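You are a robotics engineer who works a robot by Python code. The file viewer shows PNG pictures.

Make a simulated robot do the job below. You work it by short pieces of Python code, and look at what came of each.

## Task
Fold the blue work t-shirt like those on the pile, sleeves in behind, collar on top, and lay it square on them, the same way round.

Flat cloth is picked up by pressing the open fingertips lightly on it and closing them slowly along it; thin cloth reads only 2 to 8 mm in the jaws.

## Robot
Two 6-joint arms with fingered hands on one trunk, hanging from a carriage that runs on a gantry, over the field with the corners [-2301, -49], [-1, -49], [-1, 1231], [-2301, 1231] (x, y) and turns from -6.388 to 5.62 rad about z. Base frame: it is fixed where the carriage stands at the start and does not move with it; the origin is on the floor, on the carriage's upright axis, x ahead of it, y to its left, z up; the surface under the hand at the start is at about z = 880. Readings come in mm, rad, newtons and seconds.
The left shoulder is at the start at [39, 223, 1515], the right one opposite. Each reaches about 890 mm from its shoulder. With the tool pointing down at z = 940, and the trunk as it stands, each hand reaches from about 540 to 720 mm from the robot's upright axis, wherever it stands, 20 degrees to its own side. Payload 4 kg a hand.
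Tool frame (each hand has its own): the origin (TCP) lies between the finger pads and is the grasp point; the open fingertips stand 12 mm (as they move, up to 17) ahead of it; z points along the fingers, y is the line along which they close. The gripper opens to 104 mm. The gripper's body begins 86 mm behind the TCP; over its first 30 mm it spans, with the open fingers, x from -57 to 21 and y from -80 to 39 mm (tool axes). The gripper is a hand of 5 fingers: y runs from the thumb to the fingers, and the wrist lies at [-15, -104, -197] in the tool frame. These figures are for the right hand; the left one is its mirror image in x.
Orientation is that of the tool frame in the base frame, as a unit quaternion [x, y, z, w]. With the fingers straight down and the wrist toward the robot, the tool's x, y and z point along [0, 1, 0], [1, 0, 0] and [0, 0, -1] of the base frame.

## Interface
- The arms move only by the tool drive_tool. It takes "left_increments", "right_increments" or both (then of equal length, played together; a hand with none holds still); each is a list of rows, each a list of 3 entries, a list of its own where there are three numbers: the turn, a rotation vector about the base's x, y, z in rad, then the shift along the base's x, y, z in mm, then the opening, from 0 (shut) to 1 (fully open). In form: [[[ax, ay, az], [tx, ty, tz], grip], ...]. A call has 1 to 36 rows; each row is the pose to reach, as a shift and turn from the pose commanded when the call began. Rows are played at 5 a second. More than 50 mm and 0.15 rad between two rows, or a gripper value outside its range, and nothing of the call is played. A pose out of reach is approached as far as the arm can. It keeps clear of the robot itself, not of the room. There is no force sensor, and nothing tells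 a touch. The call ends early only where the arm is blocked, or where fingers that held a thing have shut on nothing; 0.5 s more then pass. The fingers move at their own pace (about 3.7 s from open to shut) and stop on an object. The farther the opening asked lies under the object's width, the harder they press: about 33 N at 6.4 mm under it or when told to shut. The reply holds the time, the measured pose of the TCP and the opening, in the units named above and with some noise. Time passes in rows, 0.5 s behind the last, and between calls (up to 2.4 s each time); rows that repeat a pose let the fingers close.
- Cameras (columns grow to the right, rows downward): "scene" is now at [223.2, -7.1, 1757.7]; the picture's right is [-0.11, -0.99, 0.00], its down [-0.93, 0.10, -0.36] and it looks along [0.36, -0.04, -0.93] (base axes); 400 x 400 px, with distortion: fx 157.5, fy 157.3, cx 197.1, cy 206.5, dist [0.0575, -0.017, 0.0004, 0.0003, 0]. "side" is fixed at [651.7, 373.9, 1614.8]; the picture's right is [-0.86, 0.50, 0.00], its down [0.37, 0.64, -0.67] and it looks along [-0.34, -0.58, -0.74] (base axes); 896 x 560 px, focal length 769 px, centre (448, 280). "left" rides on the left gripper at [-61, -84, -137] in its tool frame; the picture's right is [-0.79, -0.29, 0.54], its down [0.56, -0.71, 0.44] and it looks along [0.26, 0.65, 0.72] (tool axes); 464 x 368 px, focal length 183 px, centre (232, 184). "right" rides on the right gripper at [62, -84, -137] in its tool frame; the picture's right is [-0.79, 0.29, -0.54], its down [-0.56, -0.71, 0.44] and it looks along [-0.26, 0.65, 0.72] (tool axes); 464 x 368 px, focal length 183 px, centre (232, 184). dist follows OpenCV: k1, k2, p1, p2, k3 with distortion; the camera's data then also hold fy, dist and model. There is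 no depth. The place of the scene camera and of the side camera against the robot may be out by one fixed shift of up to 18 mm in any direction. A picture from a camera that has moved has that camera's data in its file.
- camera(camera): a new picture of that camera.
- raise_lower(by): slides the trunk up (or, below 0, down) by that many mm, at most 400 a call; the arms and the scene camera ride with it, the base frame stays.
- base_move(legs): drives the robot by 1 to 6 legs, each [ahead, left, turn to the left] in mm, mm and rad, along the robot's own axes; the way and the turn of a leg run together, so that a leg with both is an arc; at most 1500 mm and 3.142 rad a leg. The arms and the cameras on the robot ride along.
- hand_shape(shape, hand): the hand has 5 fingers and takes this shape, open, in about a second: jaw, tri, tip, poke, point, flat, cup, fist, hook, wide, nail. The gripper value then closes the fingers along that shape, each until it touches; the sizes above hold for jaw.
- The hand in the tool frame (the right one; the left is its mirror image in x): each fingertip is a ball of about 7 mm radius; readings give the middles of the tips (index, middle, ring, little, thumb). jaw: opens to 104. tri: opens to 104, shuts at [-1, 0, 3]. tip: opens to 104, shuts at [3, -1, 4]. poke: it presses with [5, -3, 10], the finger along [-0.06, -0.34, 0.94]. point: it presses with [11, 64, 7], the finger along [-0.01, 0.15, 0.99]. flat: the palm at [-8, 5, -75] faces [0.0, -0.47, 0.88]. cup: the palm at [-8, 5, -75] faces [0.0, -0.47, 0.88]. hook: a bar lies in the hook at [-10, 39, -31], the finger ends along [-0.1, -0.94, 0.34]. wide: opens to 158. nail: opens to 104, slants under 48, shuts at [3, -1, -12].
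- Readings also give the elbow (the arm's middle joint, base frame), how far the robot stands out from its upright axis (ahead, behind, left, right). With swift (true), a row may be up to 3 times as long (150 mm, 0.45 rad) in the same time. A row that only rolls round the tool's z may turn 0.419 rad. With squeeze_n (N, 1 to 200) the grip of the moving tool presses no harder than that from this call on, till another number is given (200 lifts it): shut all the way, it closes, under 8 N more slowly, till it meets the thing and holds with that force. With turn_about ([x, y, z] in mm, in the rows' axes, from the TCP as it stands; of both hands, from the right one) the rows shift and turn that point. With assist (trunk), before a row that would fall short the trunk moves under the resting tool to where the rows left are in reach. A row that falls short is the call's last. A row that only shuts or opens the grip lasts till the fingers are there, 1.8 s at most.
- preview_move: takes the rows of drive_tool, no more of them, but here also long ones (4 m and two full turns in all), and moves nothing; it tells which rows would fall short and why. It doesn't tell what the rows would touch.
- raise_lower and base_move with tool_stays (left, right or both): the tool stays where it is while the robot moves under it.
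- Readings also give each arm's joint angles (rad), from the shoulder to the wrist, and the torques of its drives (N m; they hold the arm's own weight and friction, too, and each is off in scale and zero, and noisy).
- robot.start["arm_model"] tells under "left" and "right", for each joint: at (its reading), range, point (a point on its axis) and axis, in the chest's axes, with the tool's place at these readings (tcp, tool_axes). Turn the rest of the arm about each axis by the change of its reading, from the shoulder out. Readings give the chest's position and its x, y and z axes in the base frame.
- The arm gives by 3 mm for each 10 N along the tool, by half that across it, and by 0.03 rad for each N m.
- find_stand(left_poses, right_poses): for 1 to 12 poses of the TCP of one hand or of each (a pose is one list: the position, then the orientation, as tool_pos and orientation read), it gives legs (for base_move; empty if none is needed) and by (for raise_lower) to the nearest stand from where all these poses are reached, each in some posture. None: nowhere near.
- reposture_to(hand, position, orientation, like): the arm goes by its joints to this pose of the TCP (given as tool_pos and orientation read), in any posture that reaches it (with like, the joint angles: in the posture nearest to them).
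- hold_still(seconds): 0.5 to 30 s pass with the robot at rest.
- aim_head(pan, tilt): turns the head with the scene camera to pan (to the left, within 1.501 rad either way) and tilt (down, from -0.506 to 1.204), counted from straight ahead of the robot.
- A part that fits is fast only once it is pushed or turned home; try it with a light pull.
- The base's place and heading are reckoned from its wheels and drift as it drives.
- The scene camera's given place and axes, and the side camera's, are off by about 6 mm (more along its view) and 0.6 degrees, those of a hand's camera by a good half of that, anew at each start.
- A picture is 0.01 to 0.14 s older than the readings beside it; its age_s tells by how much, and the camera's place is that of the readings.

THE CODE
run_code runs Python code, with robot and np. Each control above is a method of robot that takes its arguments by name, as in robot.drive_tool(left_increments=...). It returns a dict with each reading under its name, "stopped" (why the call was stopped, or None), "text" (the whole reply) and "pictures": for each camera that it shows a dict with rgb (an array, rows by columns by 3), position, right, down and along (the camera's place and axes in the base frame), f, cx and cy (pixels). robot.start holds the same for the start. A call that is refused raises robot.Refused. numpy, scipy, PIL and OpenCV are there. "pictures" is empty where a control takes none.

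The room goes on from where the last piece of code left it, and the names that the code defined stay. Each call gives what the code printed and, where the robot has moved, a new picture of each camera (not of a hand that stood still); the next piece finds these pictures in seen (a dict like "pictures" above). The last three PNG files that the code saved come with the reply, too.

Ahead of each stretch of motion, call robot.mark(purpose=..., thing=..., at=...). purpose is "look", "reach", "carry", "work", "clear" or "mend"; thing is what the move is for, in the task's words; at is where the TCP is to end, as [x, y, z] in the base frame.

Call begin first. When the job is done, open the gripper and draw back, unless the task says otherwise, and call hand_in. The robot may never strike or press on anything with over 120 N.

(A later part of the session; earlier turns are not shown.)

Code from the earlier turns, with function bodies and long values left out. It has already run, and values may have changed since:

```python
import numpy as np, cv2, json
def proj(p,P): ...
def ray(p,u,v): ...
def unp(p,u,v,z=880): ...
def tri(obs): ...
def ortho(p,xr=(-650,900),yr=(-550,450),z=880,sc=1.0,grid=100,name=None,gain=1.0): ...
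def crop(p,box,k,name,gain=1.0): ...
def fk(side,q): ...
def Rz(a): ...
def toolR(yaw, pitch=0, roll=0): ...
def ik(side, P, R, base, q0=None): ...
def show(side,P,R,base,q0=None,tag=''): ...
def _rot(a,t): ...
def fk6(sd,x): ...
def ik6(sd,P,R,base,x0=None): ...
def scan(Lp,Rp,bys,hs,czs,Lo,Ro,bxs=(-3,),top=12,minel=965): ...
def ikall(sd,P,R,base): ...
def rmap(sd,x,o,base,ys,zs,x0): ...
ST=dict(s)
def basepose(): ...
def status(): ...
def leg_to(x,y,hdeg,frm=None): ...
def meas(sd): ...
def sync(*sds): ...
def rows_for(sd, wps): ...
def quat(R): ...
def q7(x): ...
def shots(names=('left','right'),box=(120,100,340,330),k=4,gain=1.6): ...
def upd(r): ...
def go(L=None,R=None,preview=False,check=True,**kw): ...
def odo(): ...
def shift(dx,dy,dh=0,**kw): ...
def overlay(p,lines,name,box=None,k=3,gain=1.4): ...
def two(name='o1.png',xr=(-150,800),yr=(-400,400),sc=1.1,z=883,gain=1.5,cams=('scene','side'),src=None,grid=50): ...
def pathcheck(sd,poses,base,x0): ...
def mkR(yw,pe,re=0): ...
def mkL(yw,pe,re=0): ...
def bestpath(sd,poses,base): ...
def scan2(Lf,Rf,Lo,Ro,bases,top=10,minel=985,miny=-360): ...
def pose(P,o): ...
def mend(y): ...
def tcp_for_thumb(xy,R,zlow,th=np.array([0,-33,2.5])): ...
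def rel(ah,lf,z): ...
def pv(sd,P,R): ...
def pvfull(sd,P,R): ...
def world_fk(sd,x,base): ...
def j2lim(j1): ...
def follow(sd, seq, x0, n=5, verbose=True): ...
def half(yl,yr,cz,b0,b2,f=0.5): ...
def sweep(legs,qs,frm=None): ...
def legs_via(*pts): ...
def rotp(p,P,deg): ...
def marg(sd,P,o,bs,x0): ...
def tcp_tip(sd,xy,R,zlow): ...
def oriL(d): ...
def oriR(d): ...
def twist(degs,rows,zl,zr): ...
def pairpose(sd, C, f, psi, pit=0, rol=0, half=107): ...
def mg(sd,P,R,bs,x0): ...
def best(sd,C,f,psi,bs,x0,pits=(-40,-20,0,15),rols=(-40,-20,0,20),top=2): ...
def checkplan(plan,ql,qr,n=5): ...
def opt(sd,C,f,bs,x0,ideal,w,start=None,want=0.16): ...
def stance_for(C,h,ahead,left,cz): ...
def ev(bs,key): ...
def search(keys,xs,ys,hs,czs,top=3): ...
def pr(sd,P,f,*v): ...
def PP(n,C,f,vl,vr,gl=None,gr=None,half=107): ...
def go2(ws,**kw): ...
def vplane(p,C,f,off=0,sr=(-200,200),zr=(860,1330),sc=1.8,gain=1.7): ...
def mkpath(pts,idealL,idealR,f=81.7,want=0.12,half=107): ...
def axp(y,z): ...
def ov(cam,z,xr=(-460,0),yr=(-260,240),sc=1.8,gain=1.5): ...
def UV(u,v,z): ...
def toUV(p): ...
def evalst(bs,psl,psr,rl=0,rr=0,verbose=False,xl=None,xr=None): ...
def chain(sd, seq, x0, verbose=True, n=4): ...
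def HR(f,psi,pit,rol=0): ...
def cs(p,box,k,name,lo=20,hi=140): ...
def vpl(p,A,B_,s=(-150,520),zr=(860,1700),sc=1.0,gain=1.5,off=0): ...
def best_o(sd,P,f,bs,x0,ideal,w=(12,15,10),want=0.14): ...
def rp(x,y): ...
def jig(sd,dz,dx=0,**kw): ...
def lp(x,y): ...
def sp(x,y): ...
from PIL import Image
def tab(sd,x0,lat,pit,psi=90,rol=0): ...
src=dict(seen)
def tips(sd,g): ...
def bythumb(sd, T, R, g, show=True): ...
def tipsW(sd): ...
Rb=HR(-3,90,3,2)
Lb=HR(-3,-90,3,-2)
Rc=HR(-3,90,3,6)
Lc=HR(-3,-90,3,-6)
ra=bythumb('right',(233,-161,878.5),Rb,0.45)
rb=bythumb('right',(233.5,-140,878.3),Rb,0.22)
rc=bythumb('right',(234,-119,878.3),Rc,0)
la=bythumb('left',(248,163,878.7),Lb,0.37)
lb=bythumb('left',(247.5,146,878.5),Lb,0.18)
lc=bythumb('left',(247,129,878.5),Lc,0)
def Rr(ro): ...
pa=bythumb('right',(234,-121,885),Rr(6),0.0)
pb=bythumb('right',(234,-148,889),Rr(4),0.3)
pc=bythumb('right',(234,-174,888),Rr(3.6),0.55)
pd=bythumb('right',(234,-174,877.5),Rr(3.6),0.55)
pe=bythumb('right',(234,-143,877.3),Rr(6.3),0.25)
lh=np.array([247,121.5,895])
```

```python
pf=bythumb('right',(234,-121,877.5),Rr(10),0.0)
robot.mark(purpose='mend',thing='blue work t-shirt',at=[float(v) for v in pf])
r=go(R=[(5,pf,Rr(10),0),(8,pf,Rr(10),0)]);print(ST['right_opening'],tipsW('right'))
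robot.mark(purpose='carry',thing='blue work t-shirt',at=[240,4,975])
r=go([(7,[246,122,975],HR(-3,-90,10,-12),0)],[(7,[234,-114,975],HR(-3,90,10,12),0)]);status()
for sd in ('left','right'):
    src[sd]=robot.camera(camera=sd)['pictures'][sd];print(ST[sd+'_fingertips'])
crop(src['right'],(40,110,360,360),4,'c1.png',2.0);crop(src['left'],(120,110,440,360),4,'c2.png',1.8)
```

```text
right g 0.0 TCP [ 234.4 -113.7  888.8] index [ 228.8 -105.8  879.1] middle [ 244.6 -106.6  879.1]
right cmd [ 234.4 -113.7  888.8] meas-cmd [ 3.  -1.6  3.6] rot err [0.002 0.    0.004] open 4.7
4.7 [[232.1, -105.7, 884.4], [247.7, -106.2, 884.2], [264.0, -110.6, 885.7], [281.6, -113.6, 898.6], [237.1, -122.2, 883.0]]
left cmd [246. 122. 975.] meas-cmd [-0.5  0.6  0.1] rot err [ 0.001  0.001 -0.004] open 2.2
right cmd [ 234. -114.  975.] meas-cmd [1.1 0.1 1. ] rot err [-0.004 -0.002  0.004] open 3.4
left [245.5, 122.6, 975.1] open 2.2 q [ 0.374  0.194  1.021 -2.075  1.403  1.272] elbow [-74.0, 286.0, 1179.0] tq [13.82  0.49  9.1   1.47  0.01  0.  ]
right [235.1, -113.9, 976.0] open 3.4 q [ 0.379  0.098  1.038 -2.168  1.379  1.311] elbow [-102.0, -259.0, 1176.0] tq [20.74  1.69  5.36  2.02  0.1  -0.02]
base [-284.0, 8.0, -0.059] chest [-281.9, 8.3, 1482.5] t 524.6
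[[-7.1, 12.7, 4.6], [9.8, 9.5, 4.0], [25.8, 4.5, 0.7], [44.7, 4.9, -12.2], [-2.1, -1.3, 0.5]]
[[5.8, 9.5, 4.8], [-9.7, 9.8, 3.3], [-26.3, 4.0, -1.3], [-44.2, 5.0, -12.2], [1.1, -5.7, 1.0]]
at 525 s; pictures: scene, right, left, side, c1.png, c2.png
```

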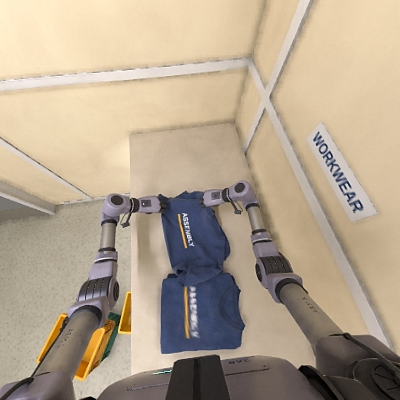

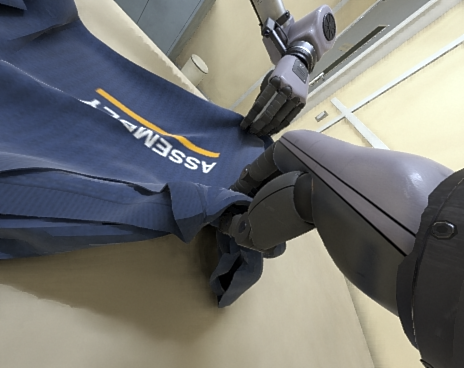

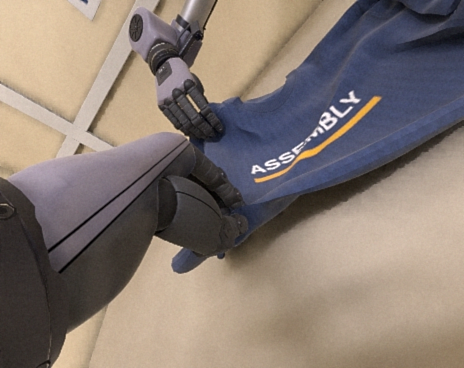

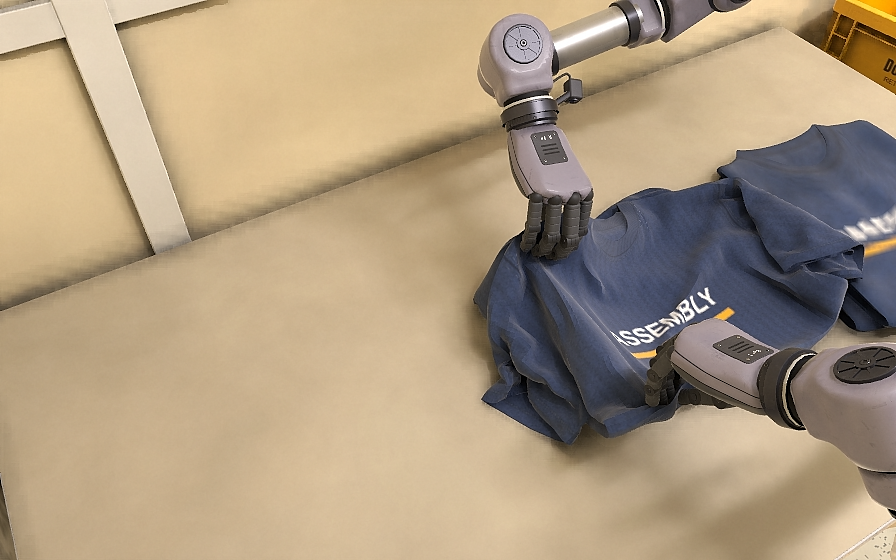

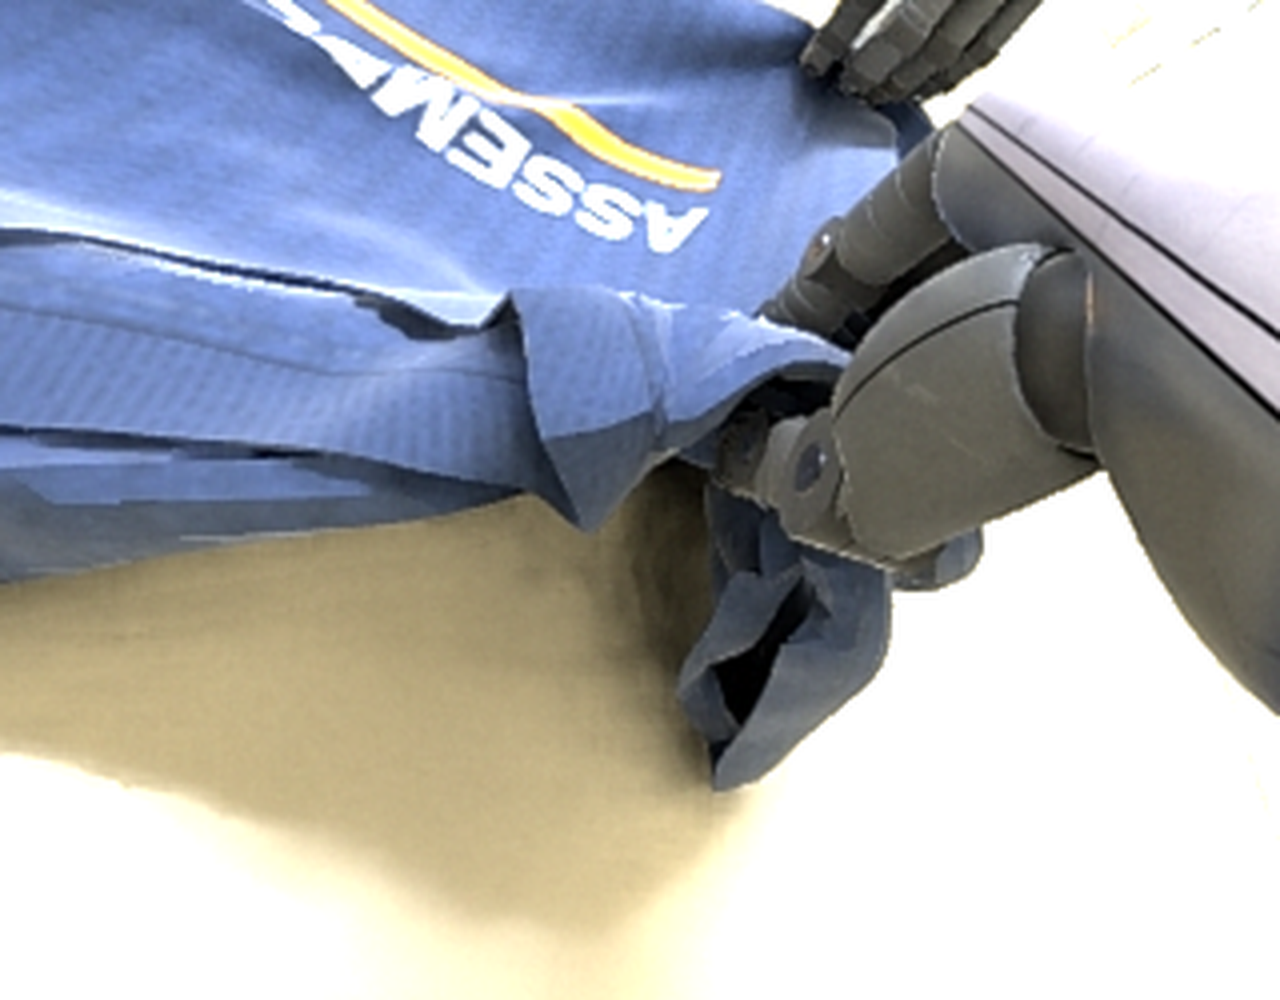

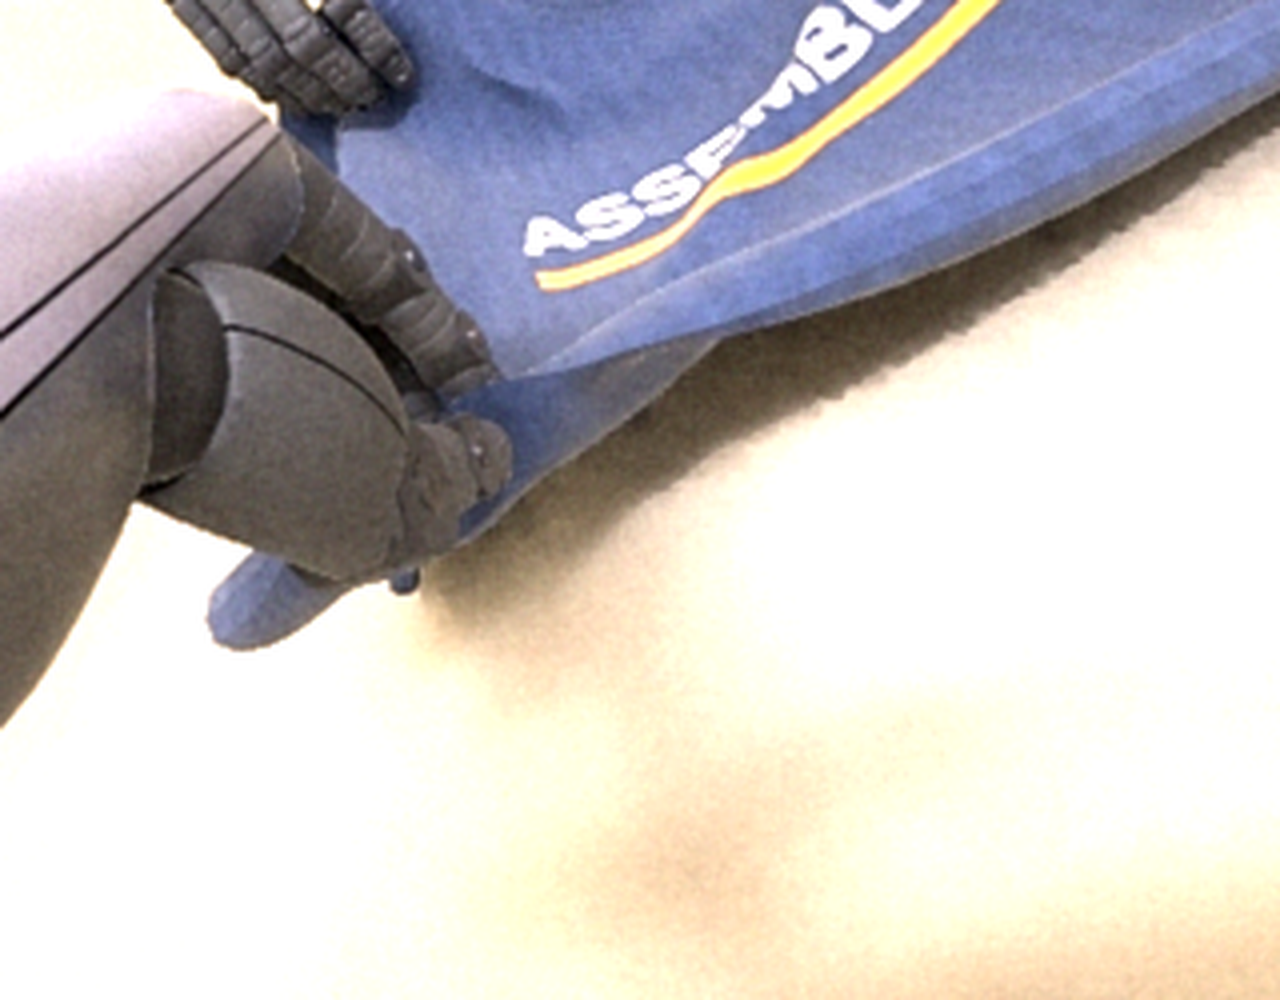

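```python
b=basepose()
PL1=rel(582,20+119,1290);PR1=rel(582,20-119,1290);print(np.round(PL1),np.round(PR1))
robot.mark(purpose='carry',thing='blue work t-shirt',at=[float((PL1[0]+PR1[0])/2),float((PL1[1]+PR1[1])/2),1420])
f=b[2]
r=go([(5,[256,119,1120],HR(f,-90,20,-12),0),(12,PL1,HR(f,-90,28,-12),0)],[(5,[243,-118,1120],HR(f,90,20,12),0),(12,PR1,HR(f,90,28,12),0)])
if r:
    r=upd(robot.raise_lower(by=135));sync()
status()
for c in ('scene','side','left','right'): src[c]=robot.camera(camera=c)['pictures'][c]
crop(src['scene'],(110,80,290,330),5,'c1.png',1.6)
```

```text
[ 307.  113. 1290.] [ 293. -125. 1290.]
left cmd [ 307.3  112.7 1290. ] meas-cmd [-0.6  0.2 -0.1] rot err [-0.002  0.001  0.002] open 2.2
right cmd [ 293.2 -124.8 1290. ] meas-cmd [0.3 0.3 0.8] rot err [-0.002 -0.001  0.005] open 3.4
left [306.8, 112.6, 1424.2] open 2.2 q [ 0.67   0.262  1.566 -2.051  1.625  1.775] elbow [5.0, 304.0, 1376.0] tq [18.06  0.77  7.65  1.14 -0.61  0.01]
right [293.9, -124.5, 1424.4] open 3.4 q [ 0.675  0.161  1.588 -2.154  1.642  1.792] elbow [-22.0, -285.0, 1371.0] tq [24.93  1.33  4.74  1.63 -0.6   0.01]
base [-284.1, 8.1, -0.059] chest [-282.0, 8.3, 1617.3] t 530.7
at 532 s; pictures: scene, right, left, side, c1.png
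```

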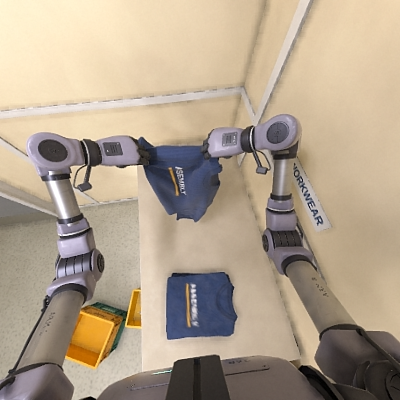

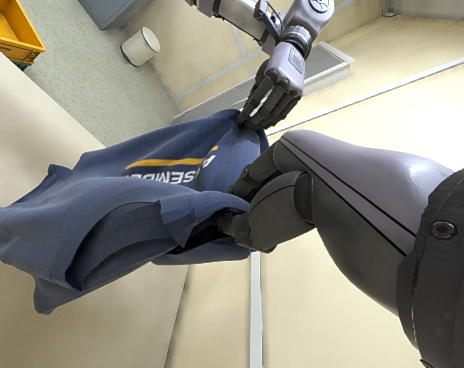

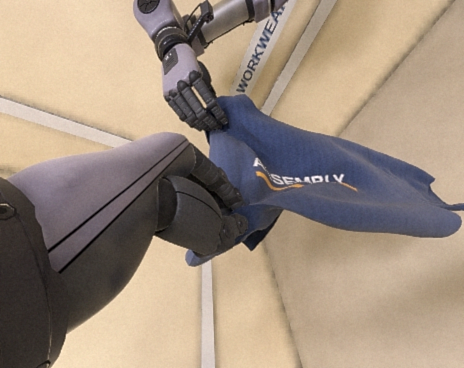

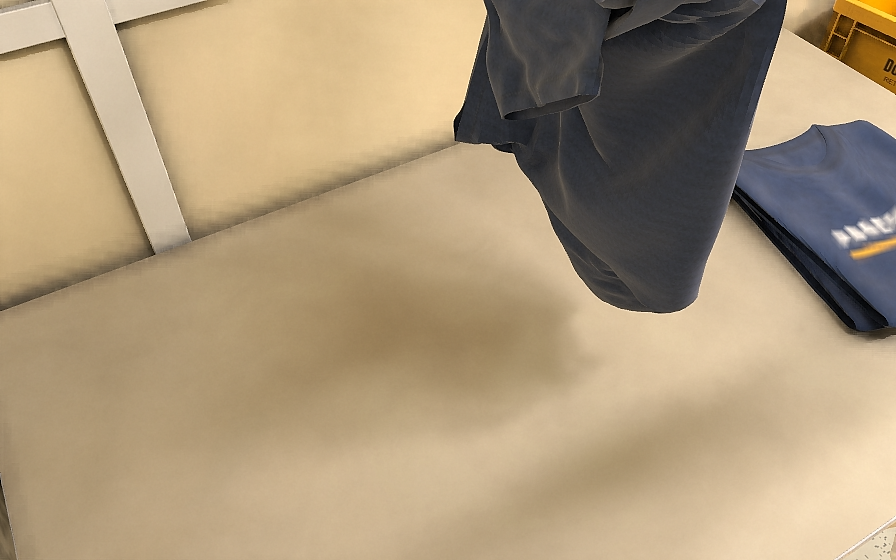

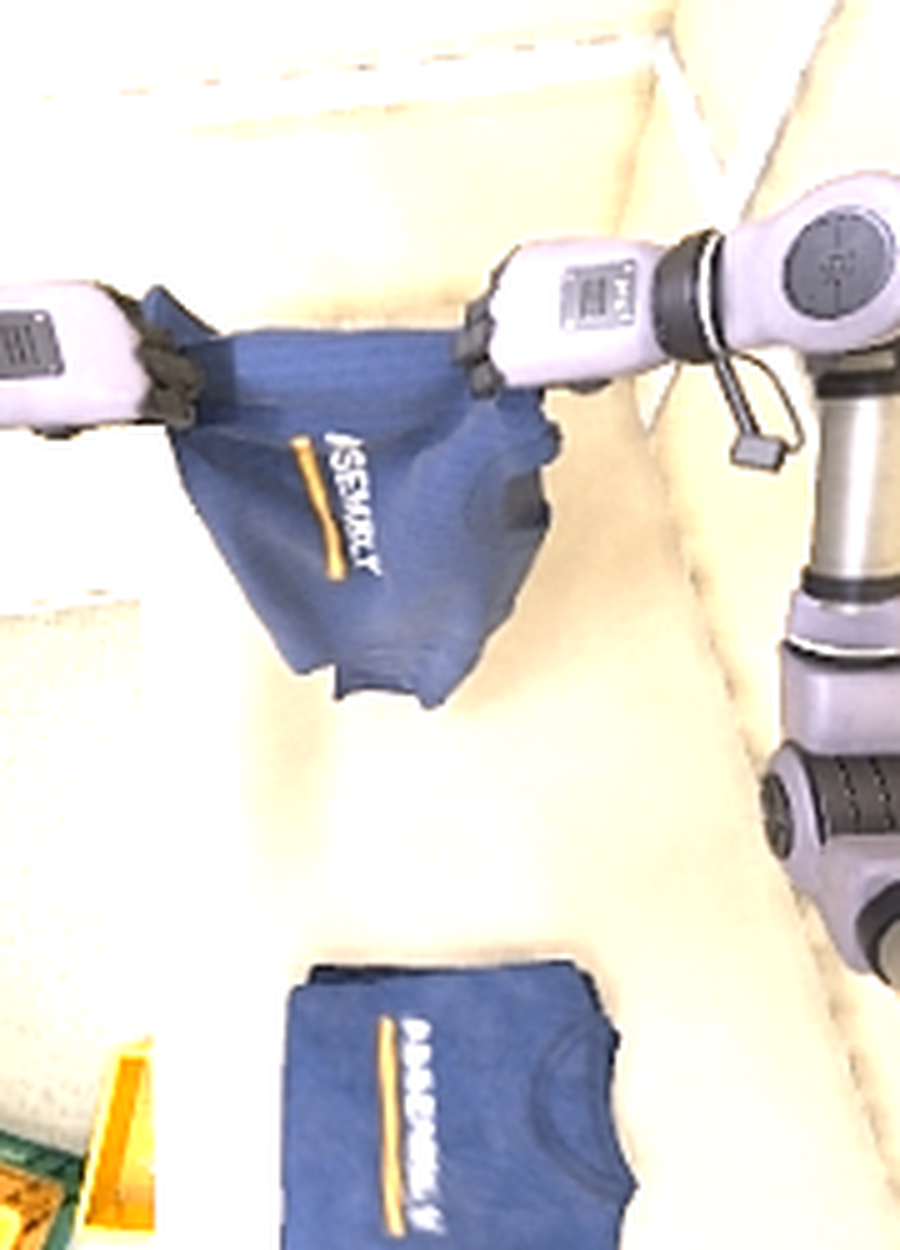

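```python
A=np.array(ST['left_tool_pos']);B_=np.array(ST['right_tool_pos'])
Image.fromarray(np.hstack([vpl(src[c],A,B_,s=(-150,400),zr=(860,1500),sc=1.3,gain=1.7) for c in ('scene','side')])).save('o1.png')
crop(src['right'],(0,80,300,340),4,'c1.png',1.9);crop(src['left'],(164,60,464,320),4,'c2.png',1.7)
print([src[c]['position'] for c in ('scene','left','right')])
```

```text
[array([ -58.6,  -11.6, 1860.2]), array([ 194.8,  221.2, 1496.4]), array([ 169.3, -219.3, 1499.4])]
at 532 s; pictures: o1.png, c1.png, c2.png
```

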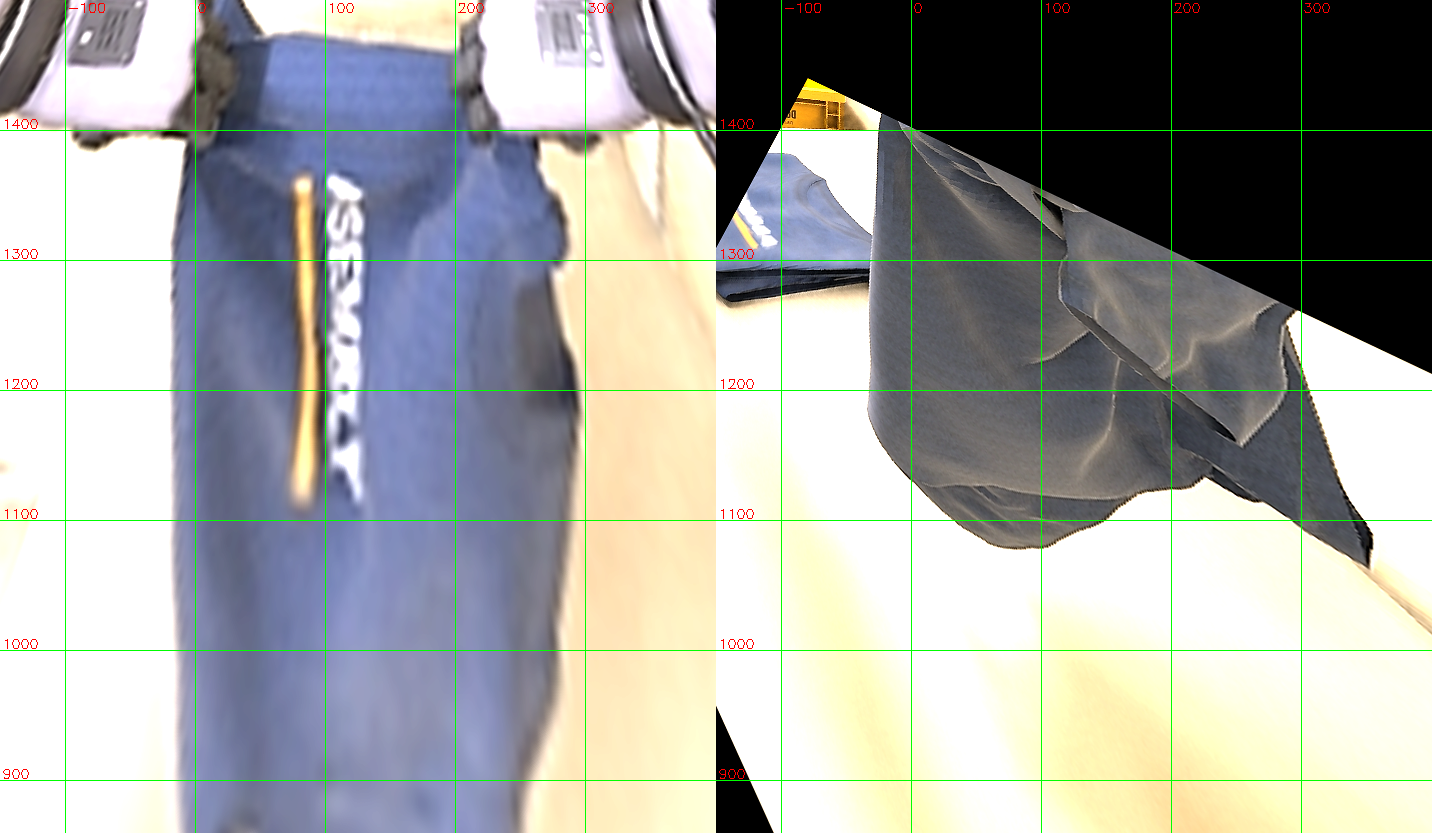

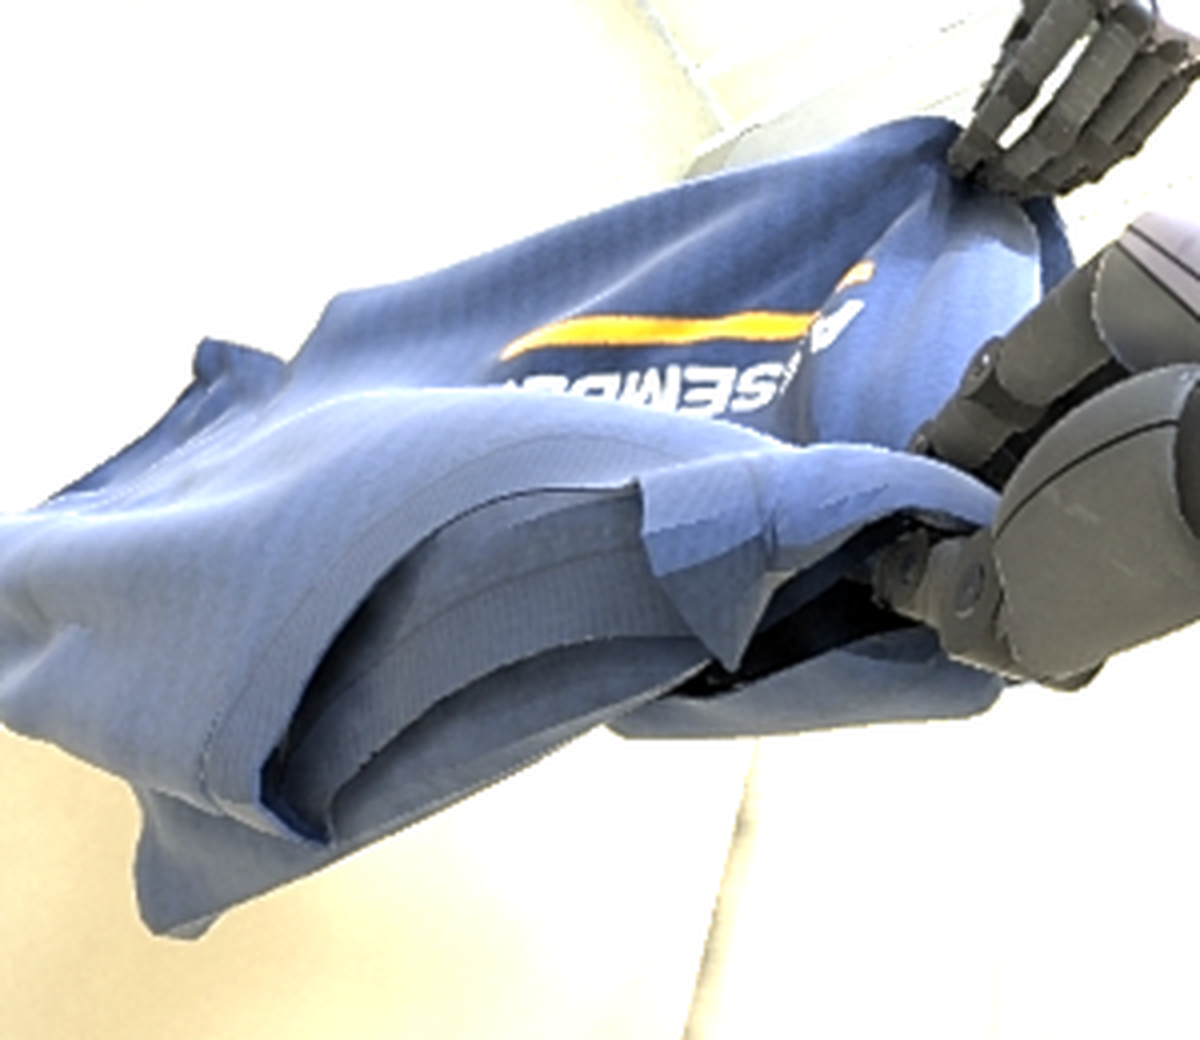

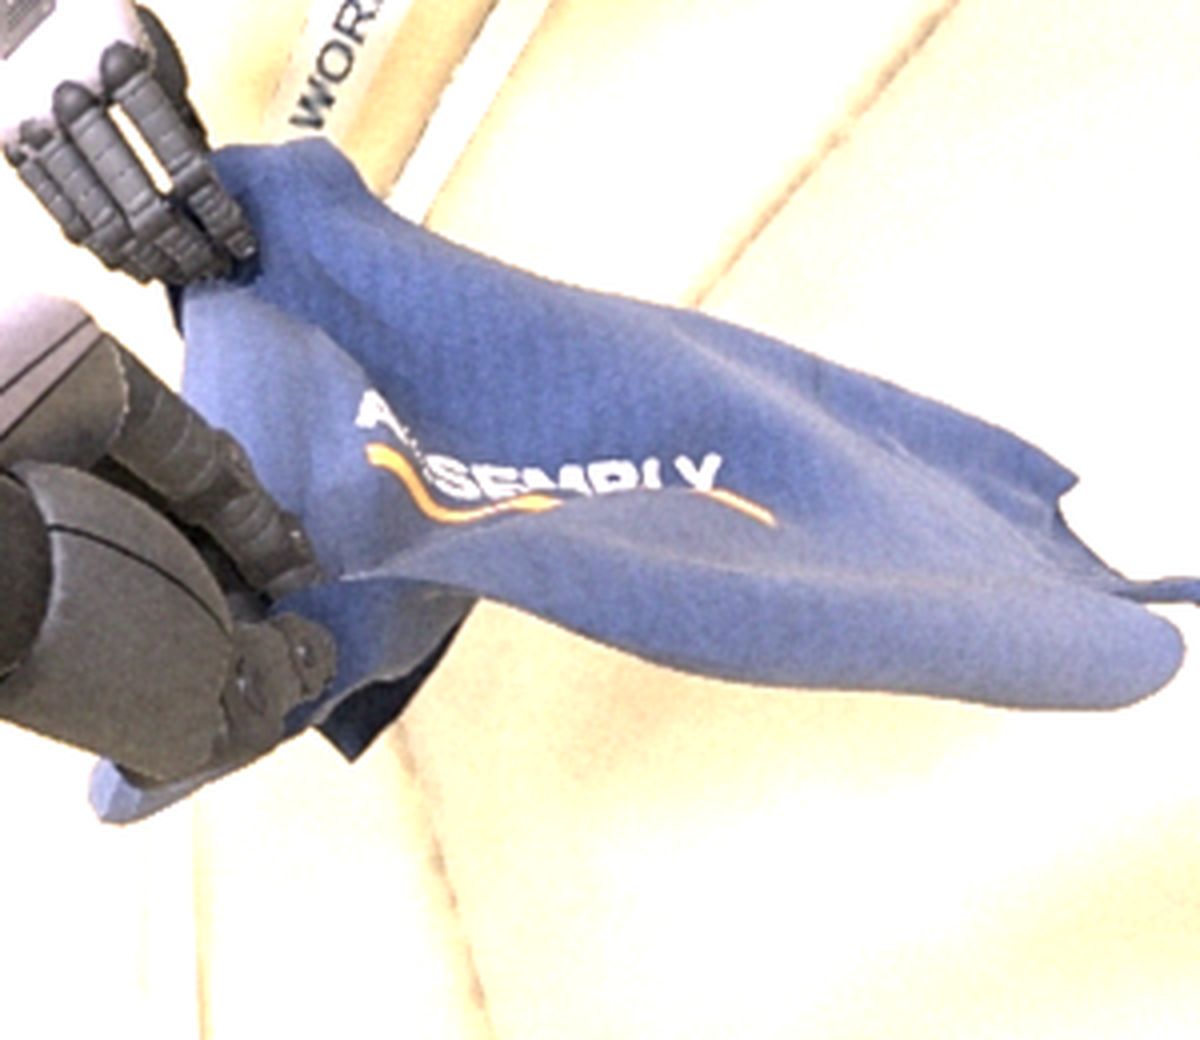

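```python
S,Lc_,Rc_,D=src['scene'],src['left'],src['right'],src['side']
def sc_(x,y): return (S,110+x/5,80+y/5)
def lf_(x,y): return (Lc_,164+x/4,60+y/4)
def rt_(x,y): return (Rc_,x/4,80+y/4)
pts={'flapB fold corner':[sc_(157,290),lf_(105,795)],
'bar top':[sc_(300,437),lf_(370,450),rt_(868,270)],
'bar bottom':[sc_(338,580),lf_(775,523)],
'A fold corner':[sc_(303,672),lf_(1180,660),rt_(335,298),(D,690,305)],
'sleeveA inner tip':[sc_(338,698),rt_(205,342)],
'sleeveA outer tip':[sc_(432,708),lf_(1077,482)],
'collar tip B':[sc_(555,462),rt_(735,668)],
'collar tip A':[sc_(548,522),rt_(328,842)],
'hem corner A':[(D,456,138),rt_(165,935)],
'sleeveB tip1':[(D,600,97),lf_(353,762)],
}
for k,v in pts.items():
    print(k,tri(v))
```

```text
flapB fold corner (array([ 383.5,  107.2, 1438.5]), [2.1, 2.1])
bar top (array([ 294.9,   28.2, 1382.2]), [4.5, 1.0, 3.6])
bar bottom (array([ 265.5,   24.6, 1199. ]), [4.0, 4.0])
A fold corner (array([ 227.8,   87.3, 1068.1]), [5.8, 7.3, 3.3, 2.0])
sleeveA inner tip (array([ 206.5,   54. , 1017.1]), [1.0, 1.0])
sleeveA outer tip (array([204.6, -52.5, 923. ]), [1.9, 1.9])
collar tip B (array([ 251.3, -153.4, 1394.9]), [18.9, 18.9])
collar tip A (array([ 288. , -172. , 1229.1]), [13.9, 13.9])
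hem corner A (array([ 321.9, -185.6, 1117.1]), [4.3, 4.3])
sleeveB tip1 (array([ 382.7,   87.1, 1352. ]), [1.6, 1.6])
at 532 s; pictures: none, as the robot has not moved
```

```python
old=dict(src)
for c in ('scene','side','left','right'): src[c]=robot.camera(camera=c)['pictures'][c]
Image.fromarray(np.vstack([np.hstack([old['left']['rgb'],old['right']['rgb'],old['side']['rgb'][:368,400:864]]),np.hstack([src['left']['rgb'],src['right']['rgb'],src['side']['rgb'][:368,400:864]])])).save('h.png')
crop(src['side'],(430,0,820,330),3,'c1.png',2.3)
```

```text
at 532 s; pictures: h.png, c1.png
```

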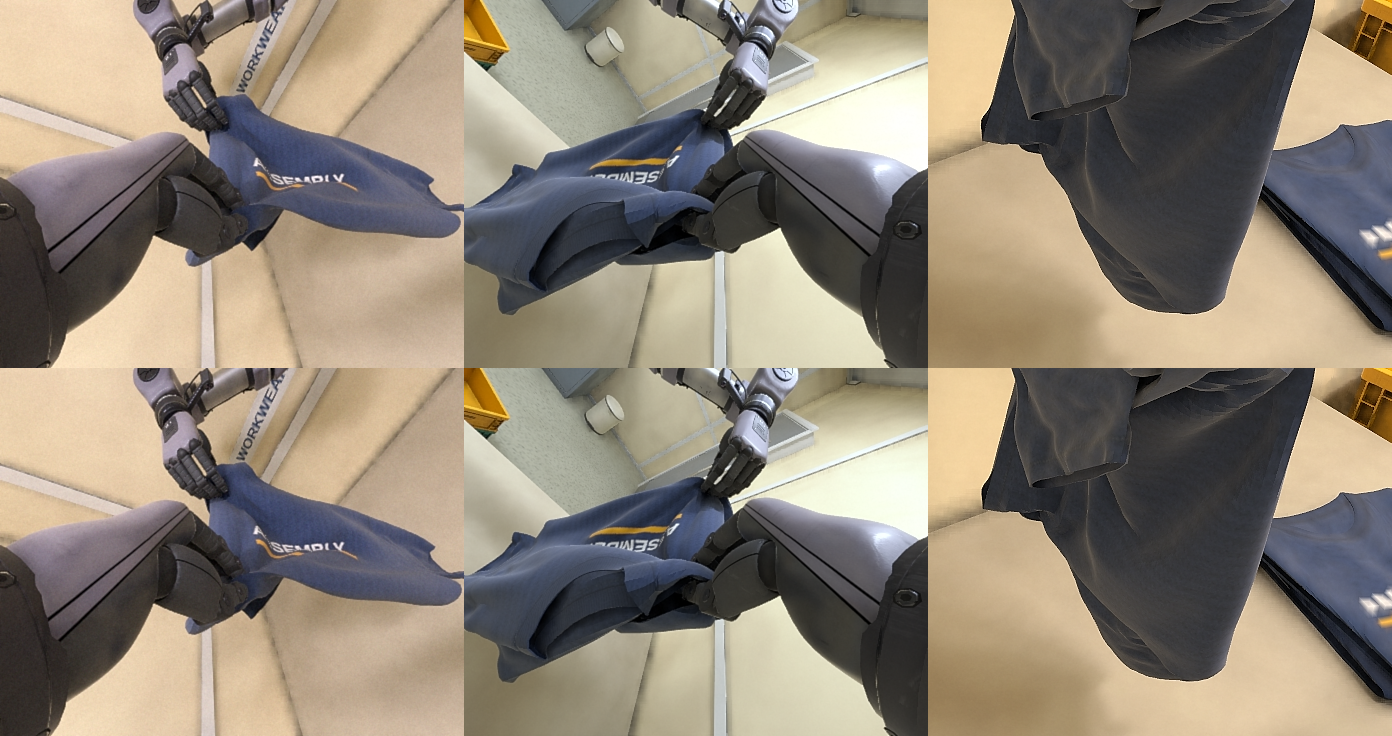

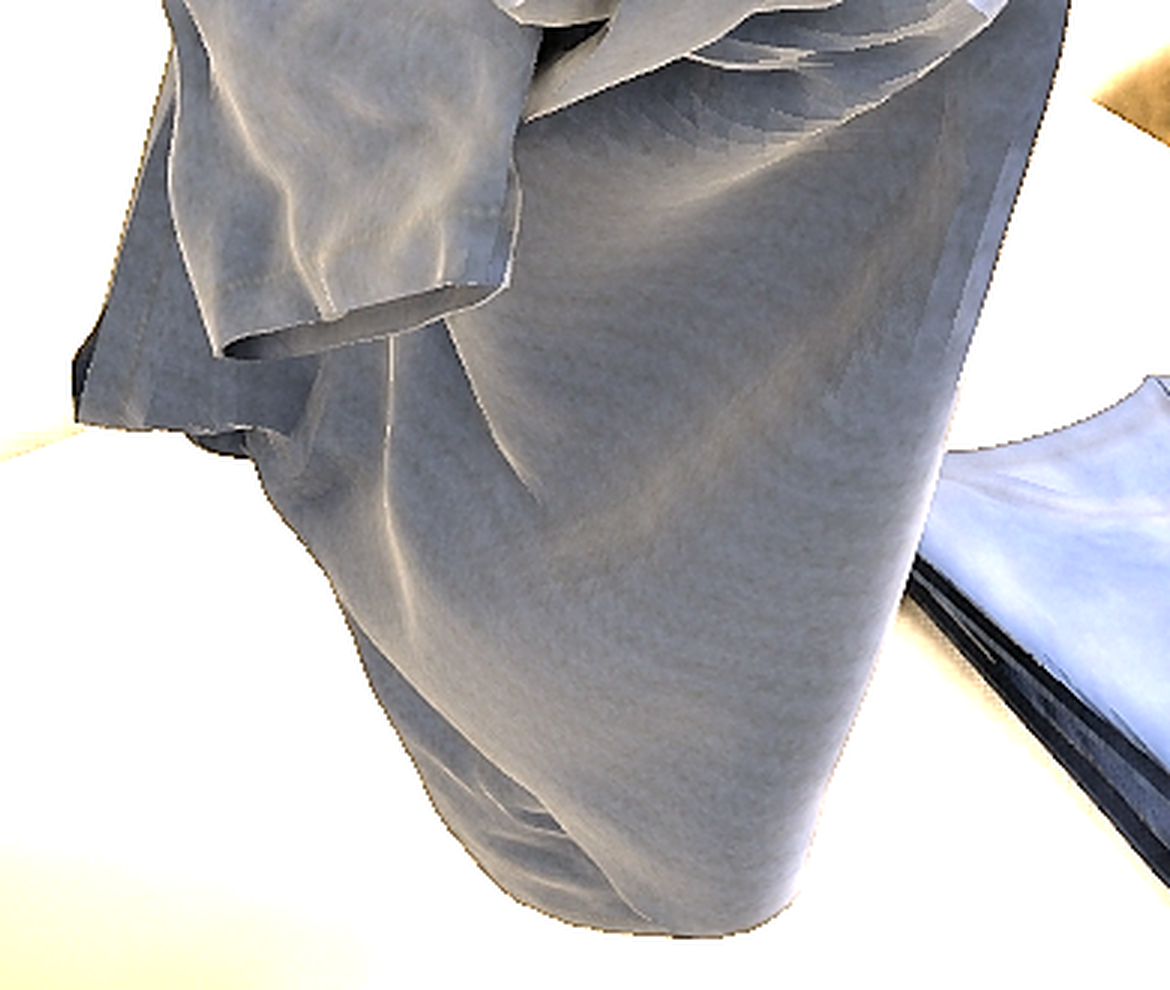

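```python
LF2=np.array([0.4,0.2,1.4,-2.05,1.5,1.5])
def tab2(sd,ah,dz,lat=119,psi=90):
    s=1 if sd=='left' else -1
    print(sd,'ahead',ah,'dz',dz,'psi',psi,' pit->',[-60,-45,-30,-15,0,15,30])
    for ro in (12,25,40,55,70):
        row=[];x=LF2
        for pit in (30,15,0,-15,-30,-45,-60):
            m,x2,W=mg(sd,[ah,s*lat,1500+dz],HR(0,-s*psi,pit,-s*ro),(0,0,0,1500),x)
            if m>-0.3:x=x2
            row.append('%5.2f'%m if m>-0.3 else '   - ')
        print('  rol %2d'%ro,' '.join(row[::-1]))
for ah,dz in ((580,-192),(450,-300),(335,-415),(450,-500),(450,-400),(520,-480),(400,-560)): tab2('left',ah,dz)
```

```text
left ahead 580 dz -192 psi 90  pit-> [-60, -45, -30, -15, 0, 15, 30]
  rol 12    -     -     -     -   0.07  0.22  0.40
  rol 25    -     -     -   0.04  0.18  0.36  0.57
  rol 40    -     -     -   0.08  0.27  0.49  0.68
  rol 55    -     -     -   0.07  0.31  0.56  0.65
  rol 70    -     -     -     -   0.30  0.58  0.58
left ahead 450 dz -300 psi 90  pit-> [-60, -45, -30, -15, 0, 15, 30]
  rol 12    -     -     -     -   0.13  0.34  0.51
  rol 25    -     -     -   0.07  0.27  0.51  0.61
  rol 40    -     -     -   0.13  0.36  0.62  0.73
  rol 55    -     -     -   0.13  0.37  0.63  0.68
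  rol 70    -     -     -   0.07  0.32  0.57  0.60
left ahead 335 dz -415 psi 90  pit-> [-60, -45, -30, -15, 0, 15, 30]
  rol 12    -     -     -   0.13  0.34  0.52  0.44
  rol 25    -     -   0.00  0.20  0.45  0.66  0.58
  rol 40    -     -     -   0.21  0.46  0.71  0.71
  rol 55    -     -     -   0.14  0.37  0.60  0.64
  rol 70    -     -     -   0.00  0.22  0.44  0.56
left ahead 450 dz -500 psi 90  pit-> [-60, -45, -30, -15, 0, 15, 30]
  rol 12    -     -   0.20  0.29  0.45  0.59  0.58
  rol 25    -     -     -   0.29  0.46  0.61  0.60
  rol 40    -     -     -   0.07  0.40  0.60  0.58
  rol 55    -     -     -     -   0.03  0.41  0.55
  rol 70    -     -     -     -     -     -   0.22
left ahead 450 dz -400 psi 90  pit-> [-60, -45, -30, -15, 0, 15, 30]
  rol 12    -     -     -   0.11  0.28  0.50  0.66
  rol 25    -     -   0.01  0.16  0.36  0.59  0.68
  rol 40    -     -     -   0.16  0.37  0.61  0.66
  rol 55    -     -     -   0.08  0.31  0.54  0.61
  rol 70    -     -     -     -   0.17  0.41  0.54
left ahead 520 dz -480 psi 90  pit-> [-60, -45, -30, -15, 0, 15, 30]
  rol 12    -     -     -   0.26  0.45  0.56  0.56
  rol 25    -     -     -  -0.16  0.46  0.59  0.58
  rol 40    -     -     -     -   0.10  0.48  0.57
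  rol 55    -     -     -     -     -   0.06  0.40
  rol 70    -     -     -     -     -     -     - 
left ahead 400 dz -560 psi 90  pit-> [-60, -45, -30, -15, 0, 15, 30]
  rol 12    -     -   0.26  0.37  0.55  0.58  0.56
  rol 25    -     -     -   0.36  0.53  0.60  0.57
  rol 40    -     -     -  -0.07  0.40  0.59  0.56
  rol 55    -     -     -     -     -   0.20  0.40
  rol 70    -     -     -     -     -     -     -
at 532 s; pictures: none, as the robot has not moved
```

```python
b=basepose();f=b[2];print(b)
PL2=rel(575,20+119+9,1424);PR2=rel(575,20-119-3,1424)
RL2=HR(f,-90,0,-55);RR2=HR(f,90,10,28)
ql=np.array(ST['left_joint angles'])[[0,1,3,4,5,6]];qr=np.array(ST['right_joint angles'])[[0,1,3,4,5,6]]
m1,_=chain('left',[(PL2,RL2,b)],ql);m2,_=chain('right',[(PR2,RR2,b)],qr)
robot.mark(purpose='work',thing='blue work t-shirt',at=[float(v) for v in PL2])
if min(m1+m2)>0.15:
    r=go([(7,PL2,RL2,0)],[(7,PR2,RR2,0)]);status()
for c in ('scene','side','left','right'): src[c]=robot.camera(camera=c)['pictures'][c]
crop(src['scene'],(110,80,290,330),5,'c1.png',1.4);print(ST['left_fingertips'])
```

```text
(np.float64(-282.0), np.float64(8.3), -3.3804509912718568, np.float64(1617.3))
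l [ 301.  122. 1424.] [-282.    8.   -3. 1617.] m 0.27 [ 0.75  0.26  0.88 -1.34  1.73  1.65] elb [  26.  301. 1396.] miny 287
r [ 286. -127. 1424.] [-282.    8.   -3. 1617.] m 0.33 [ 0.74  0.2   1.28 -1.83  1.68  1.85] elb [ -10. -299. 1388.] miny -316
left cmd [ 300.7  122.1 1424. ] meas-cmd [-0.4  0.2  0.6] rot err [ 0.006 -0.005 -0.002] open 1.6
right cmd [ 286.  -127.4 1424. ] meas-cmd [-0.1 -0.6  1. ] rot err [ 0.002 -0.002 -0.005] open 3.2
left [300.3, 122.3, 1424.6] open 1.6 q [ 0.757  0.257  0.878 -1.34   1.735  1.653] elbow [26.0, 302.0, 1396.0] tq [19.27  1.58  8.55  1.02 -0.01  0.04]
right [285.9, -128.0, 1425.0] open 3.2 q [ 0.737  0.204  1.29  -1.824  1.676  1.861] elbow [-10.0, -300.0, 1388.0] tq [25.69  3.43  5.45  1.96 -0.59  0.04]
base [-284.1, 8.1, -0.059] chest [-282.0, 8.3, 1617.4] t 533.4
[[-6.2, 12.2, 5.0], [9.8, 10.9, 4.8], [25.8, 4.5, 0.7], [43.9, 3.8, -11.8], [-0.5, -1.5, 0.4]]
at 534 s; pictures: scene, right, left, side, c1.png
```

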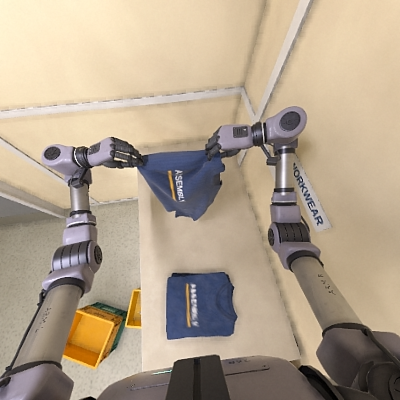

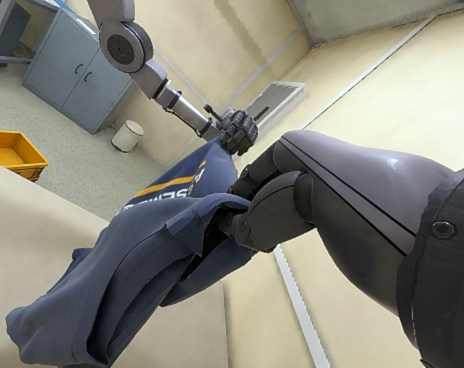

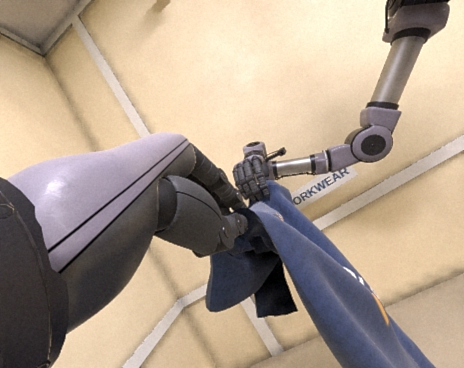

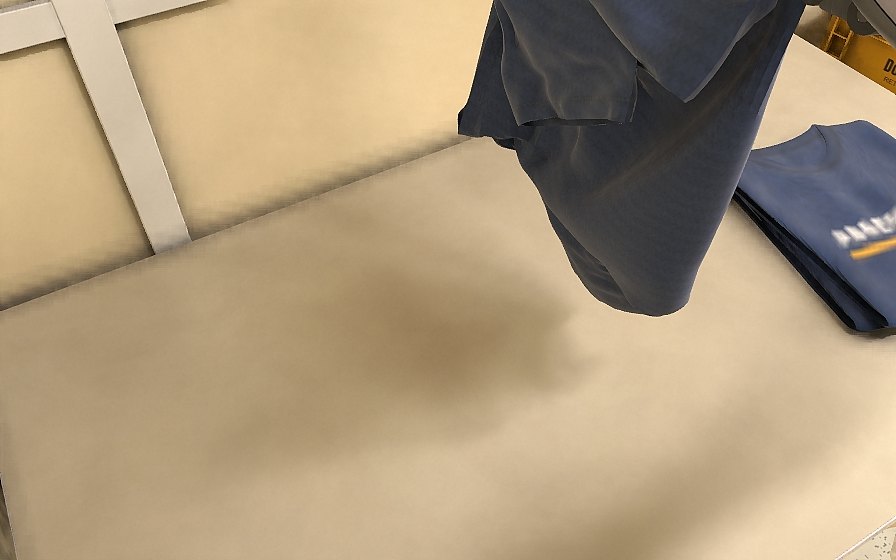

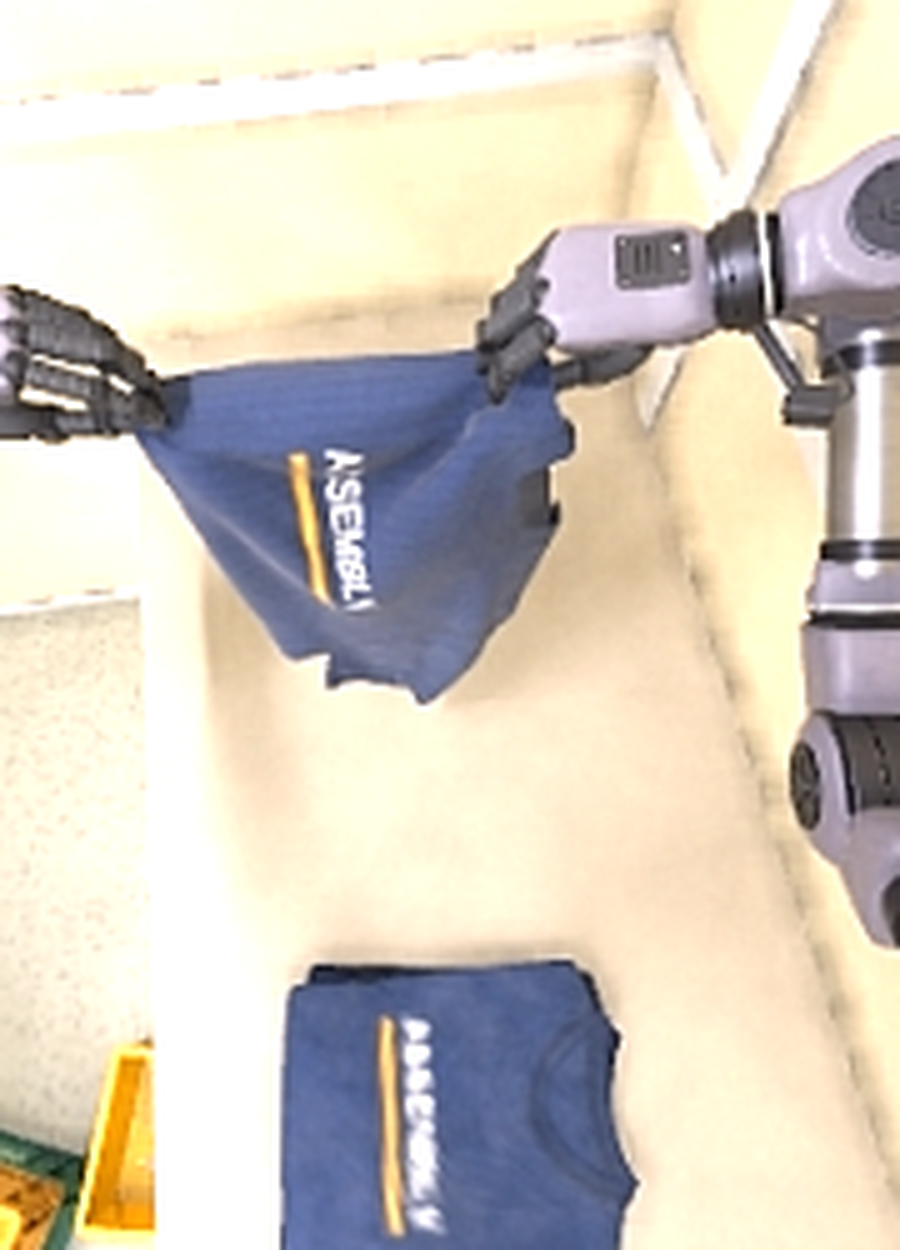

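```python
crop(src['left'],(180,150,330,330),6,'c1.png',2.0)
crop(src['right'],(170,90,290,200),7,'c2.png',2.0)
S,Lc_,Rc_,D=src['scene'],src['left'],src['right'],src['side']
print(tri([(Lc_,208,310),(D,687,100)]),'flapB corner')
print(tri([(Lc_,297,311),(D,634,122)]),tri([(Lc_,258,317),(D,634,122)]),tri([(Lc_,297,311),(D,519,124)]))
print('sleeveA tips',tri([sc_(428,702),(Rc_,7,320)]),tri([sc_(330,688),(Rc_,74,250)]))
print('A fold corner',tri([sc_(290,657),(D,680,310)]))
```

```text
(array([ 362.6,  134.1, 1370.6]), [1.0, 1.0]) flapB corner
(array([ 316.6,   56.1, 1288.7]), [0.6, 0.6]) (array([ 348.7,   86.5, 1319.9]), [0.5, 0.5]) (array([ 343.7,  -40.8, 1231.2]), [2.5, 2.5])
sleeveA tips (array([207.8, -47.3, 935.9]), [0.2, 0.2]) (array([ 217.9,   61.1, 1024.9]), [2.0, 2.0])
A fold corner (array([ 241.8,   92.4, 1073.8]), [1.4, 1.4])
at 534 s; pictures: c1.png, c2.png
```

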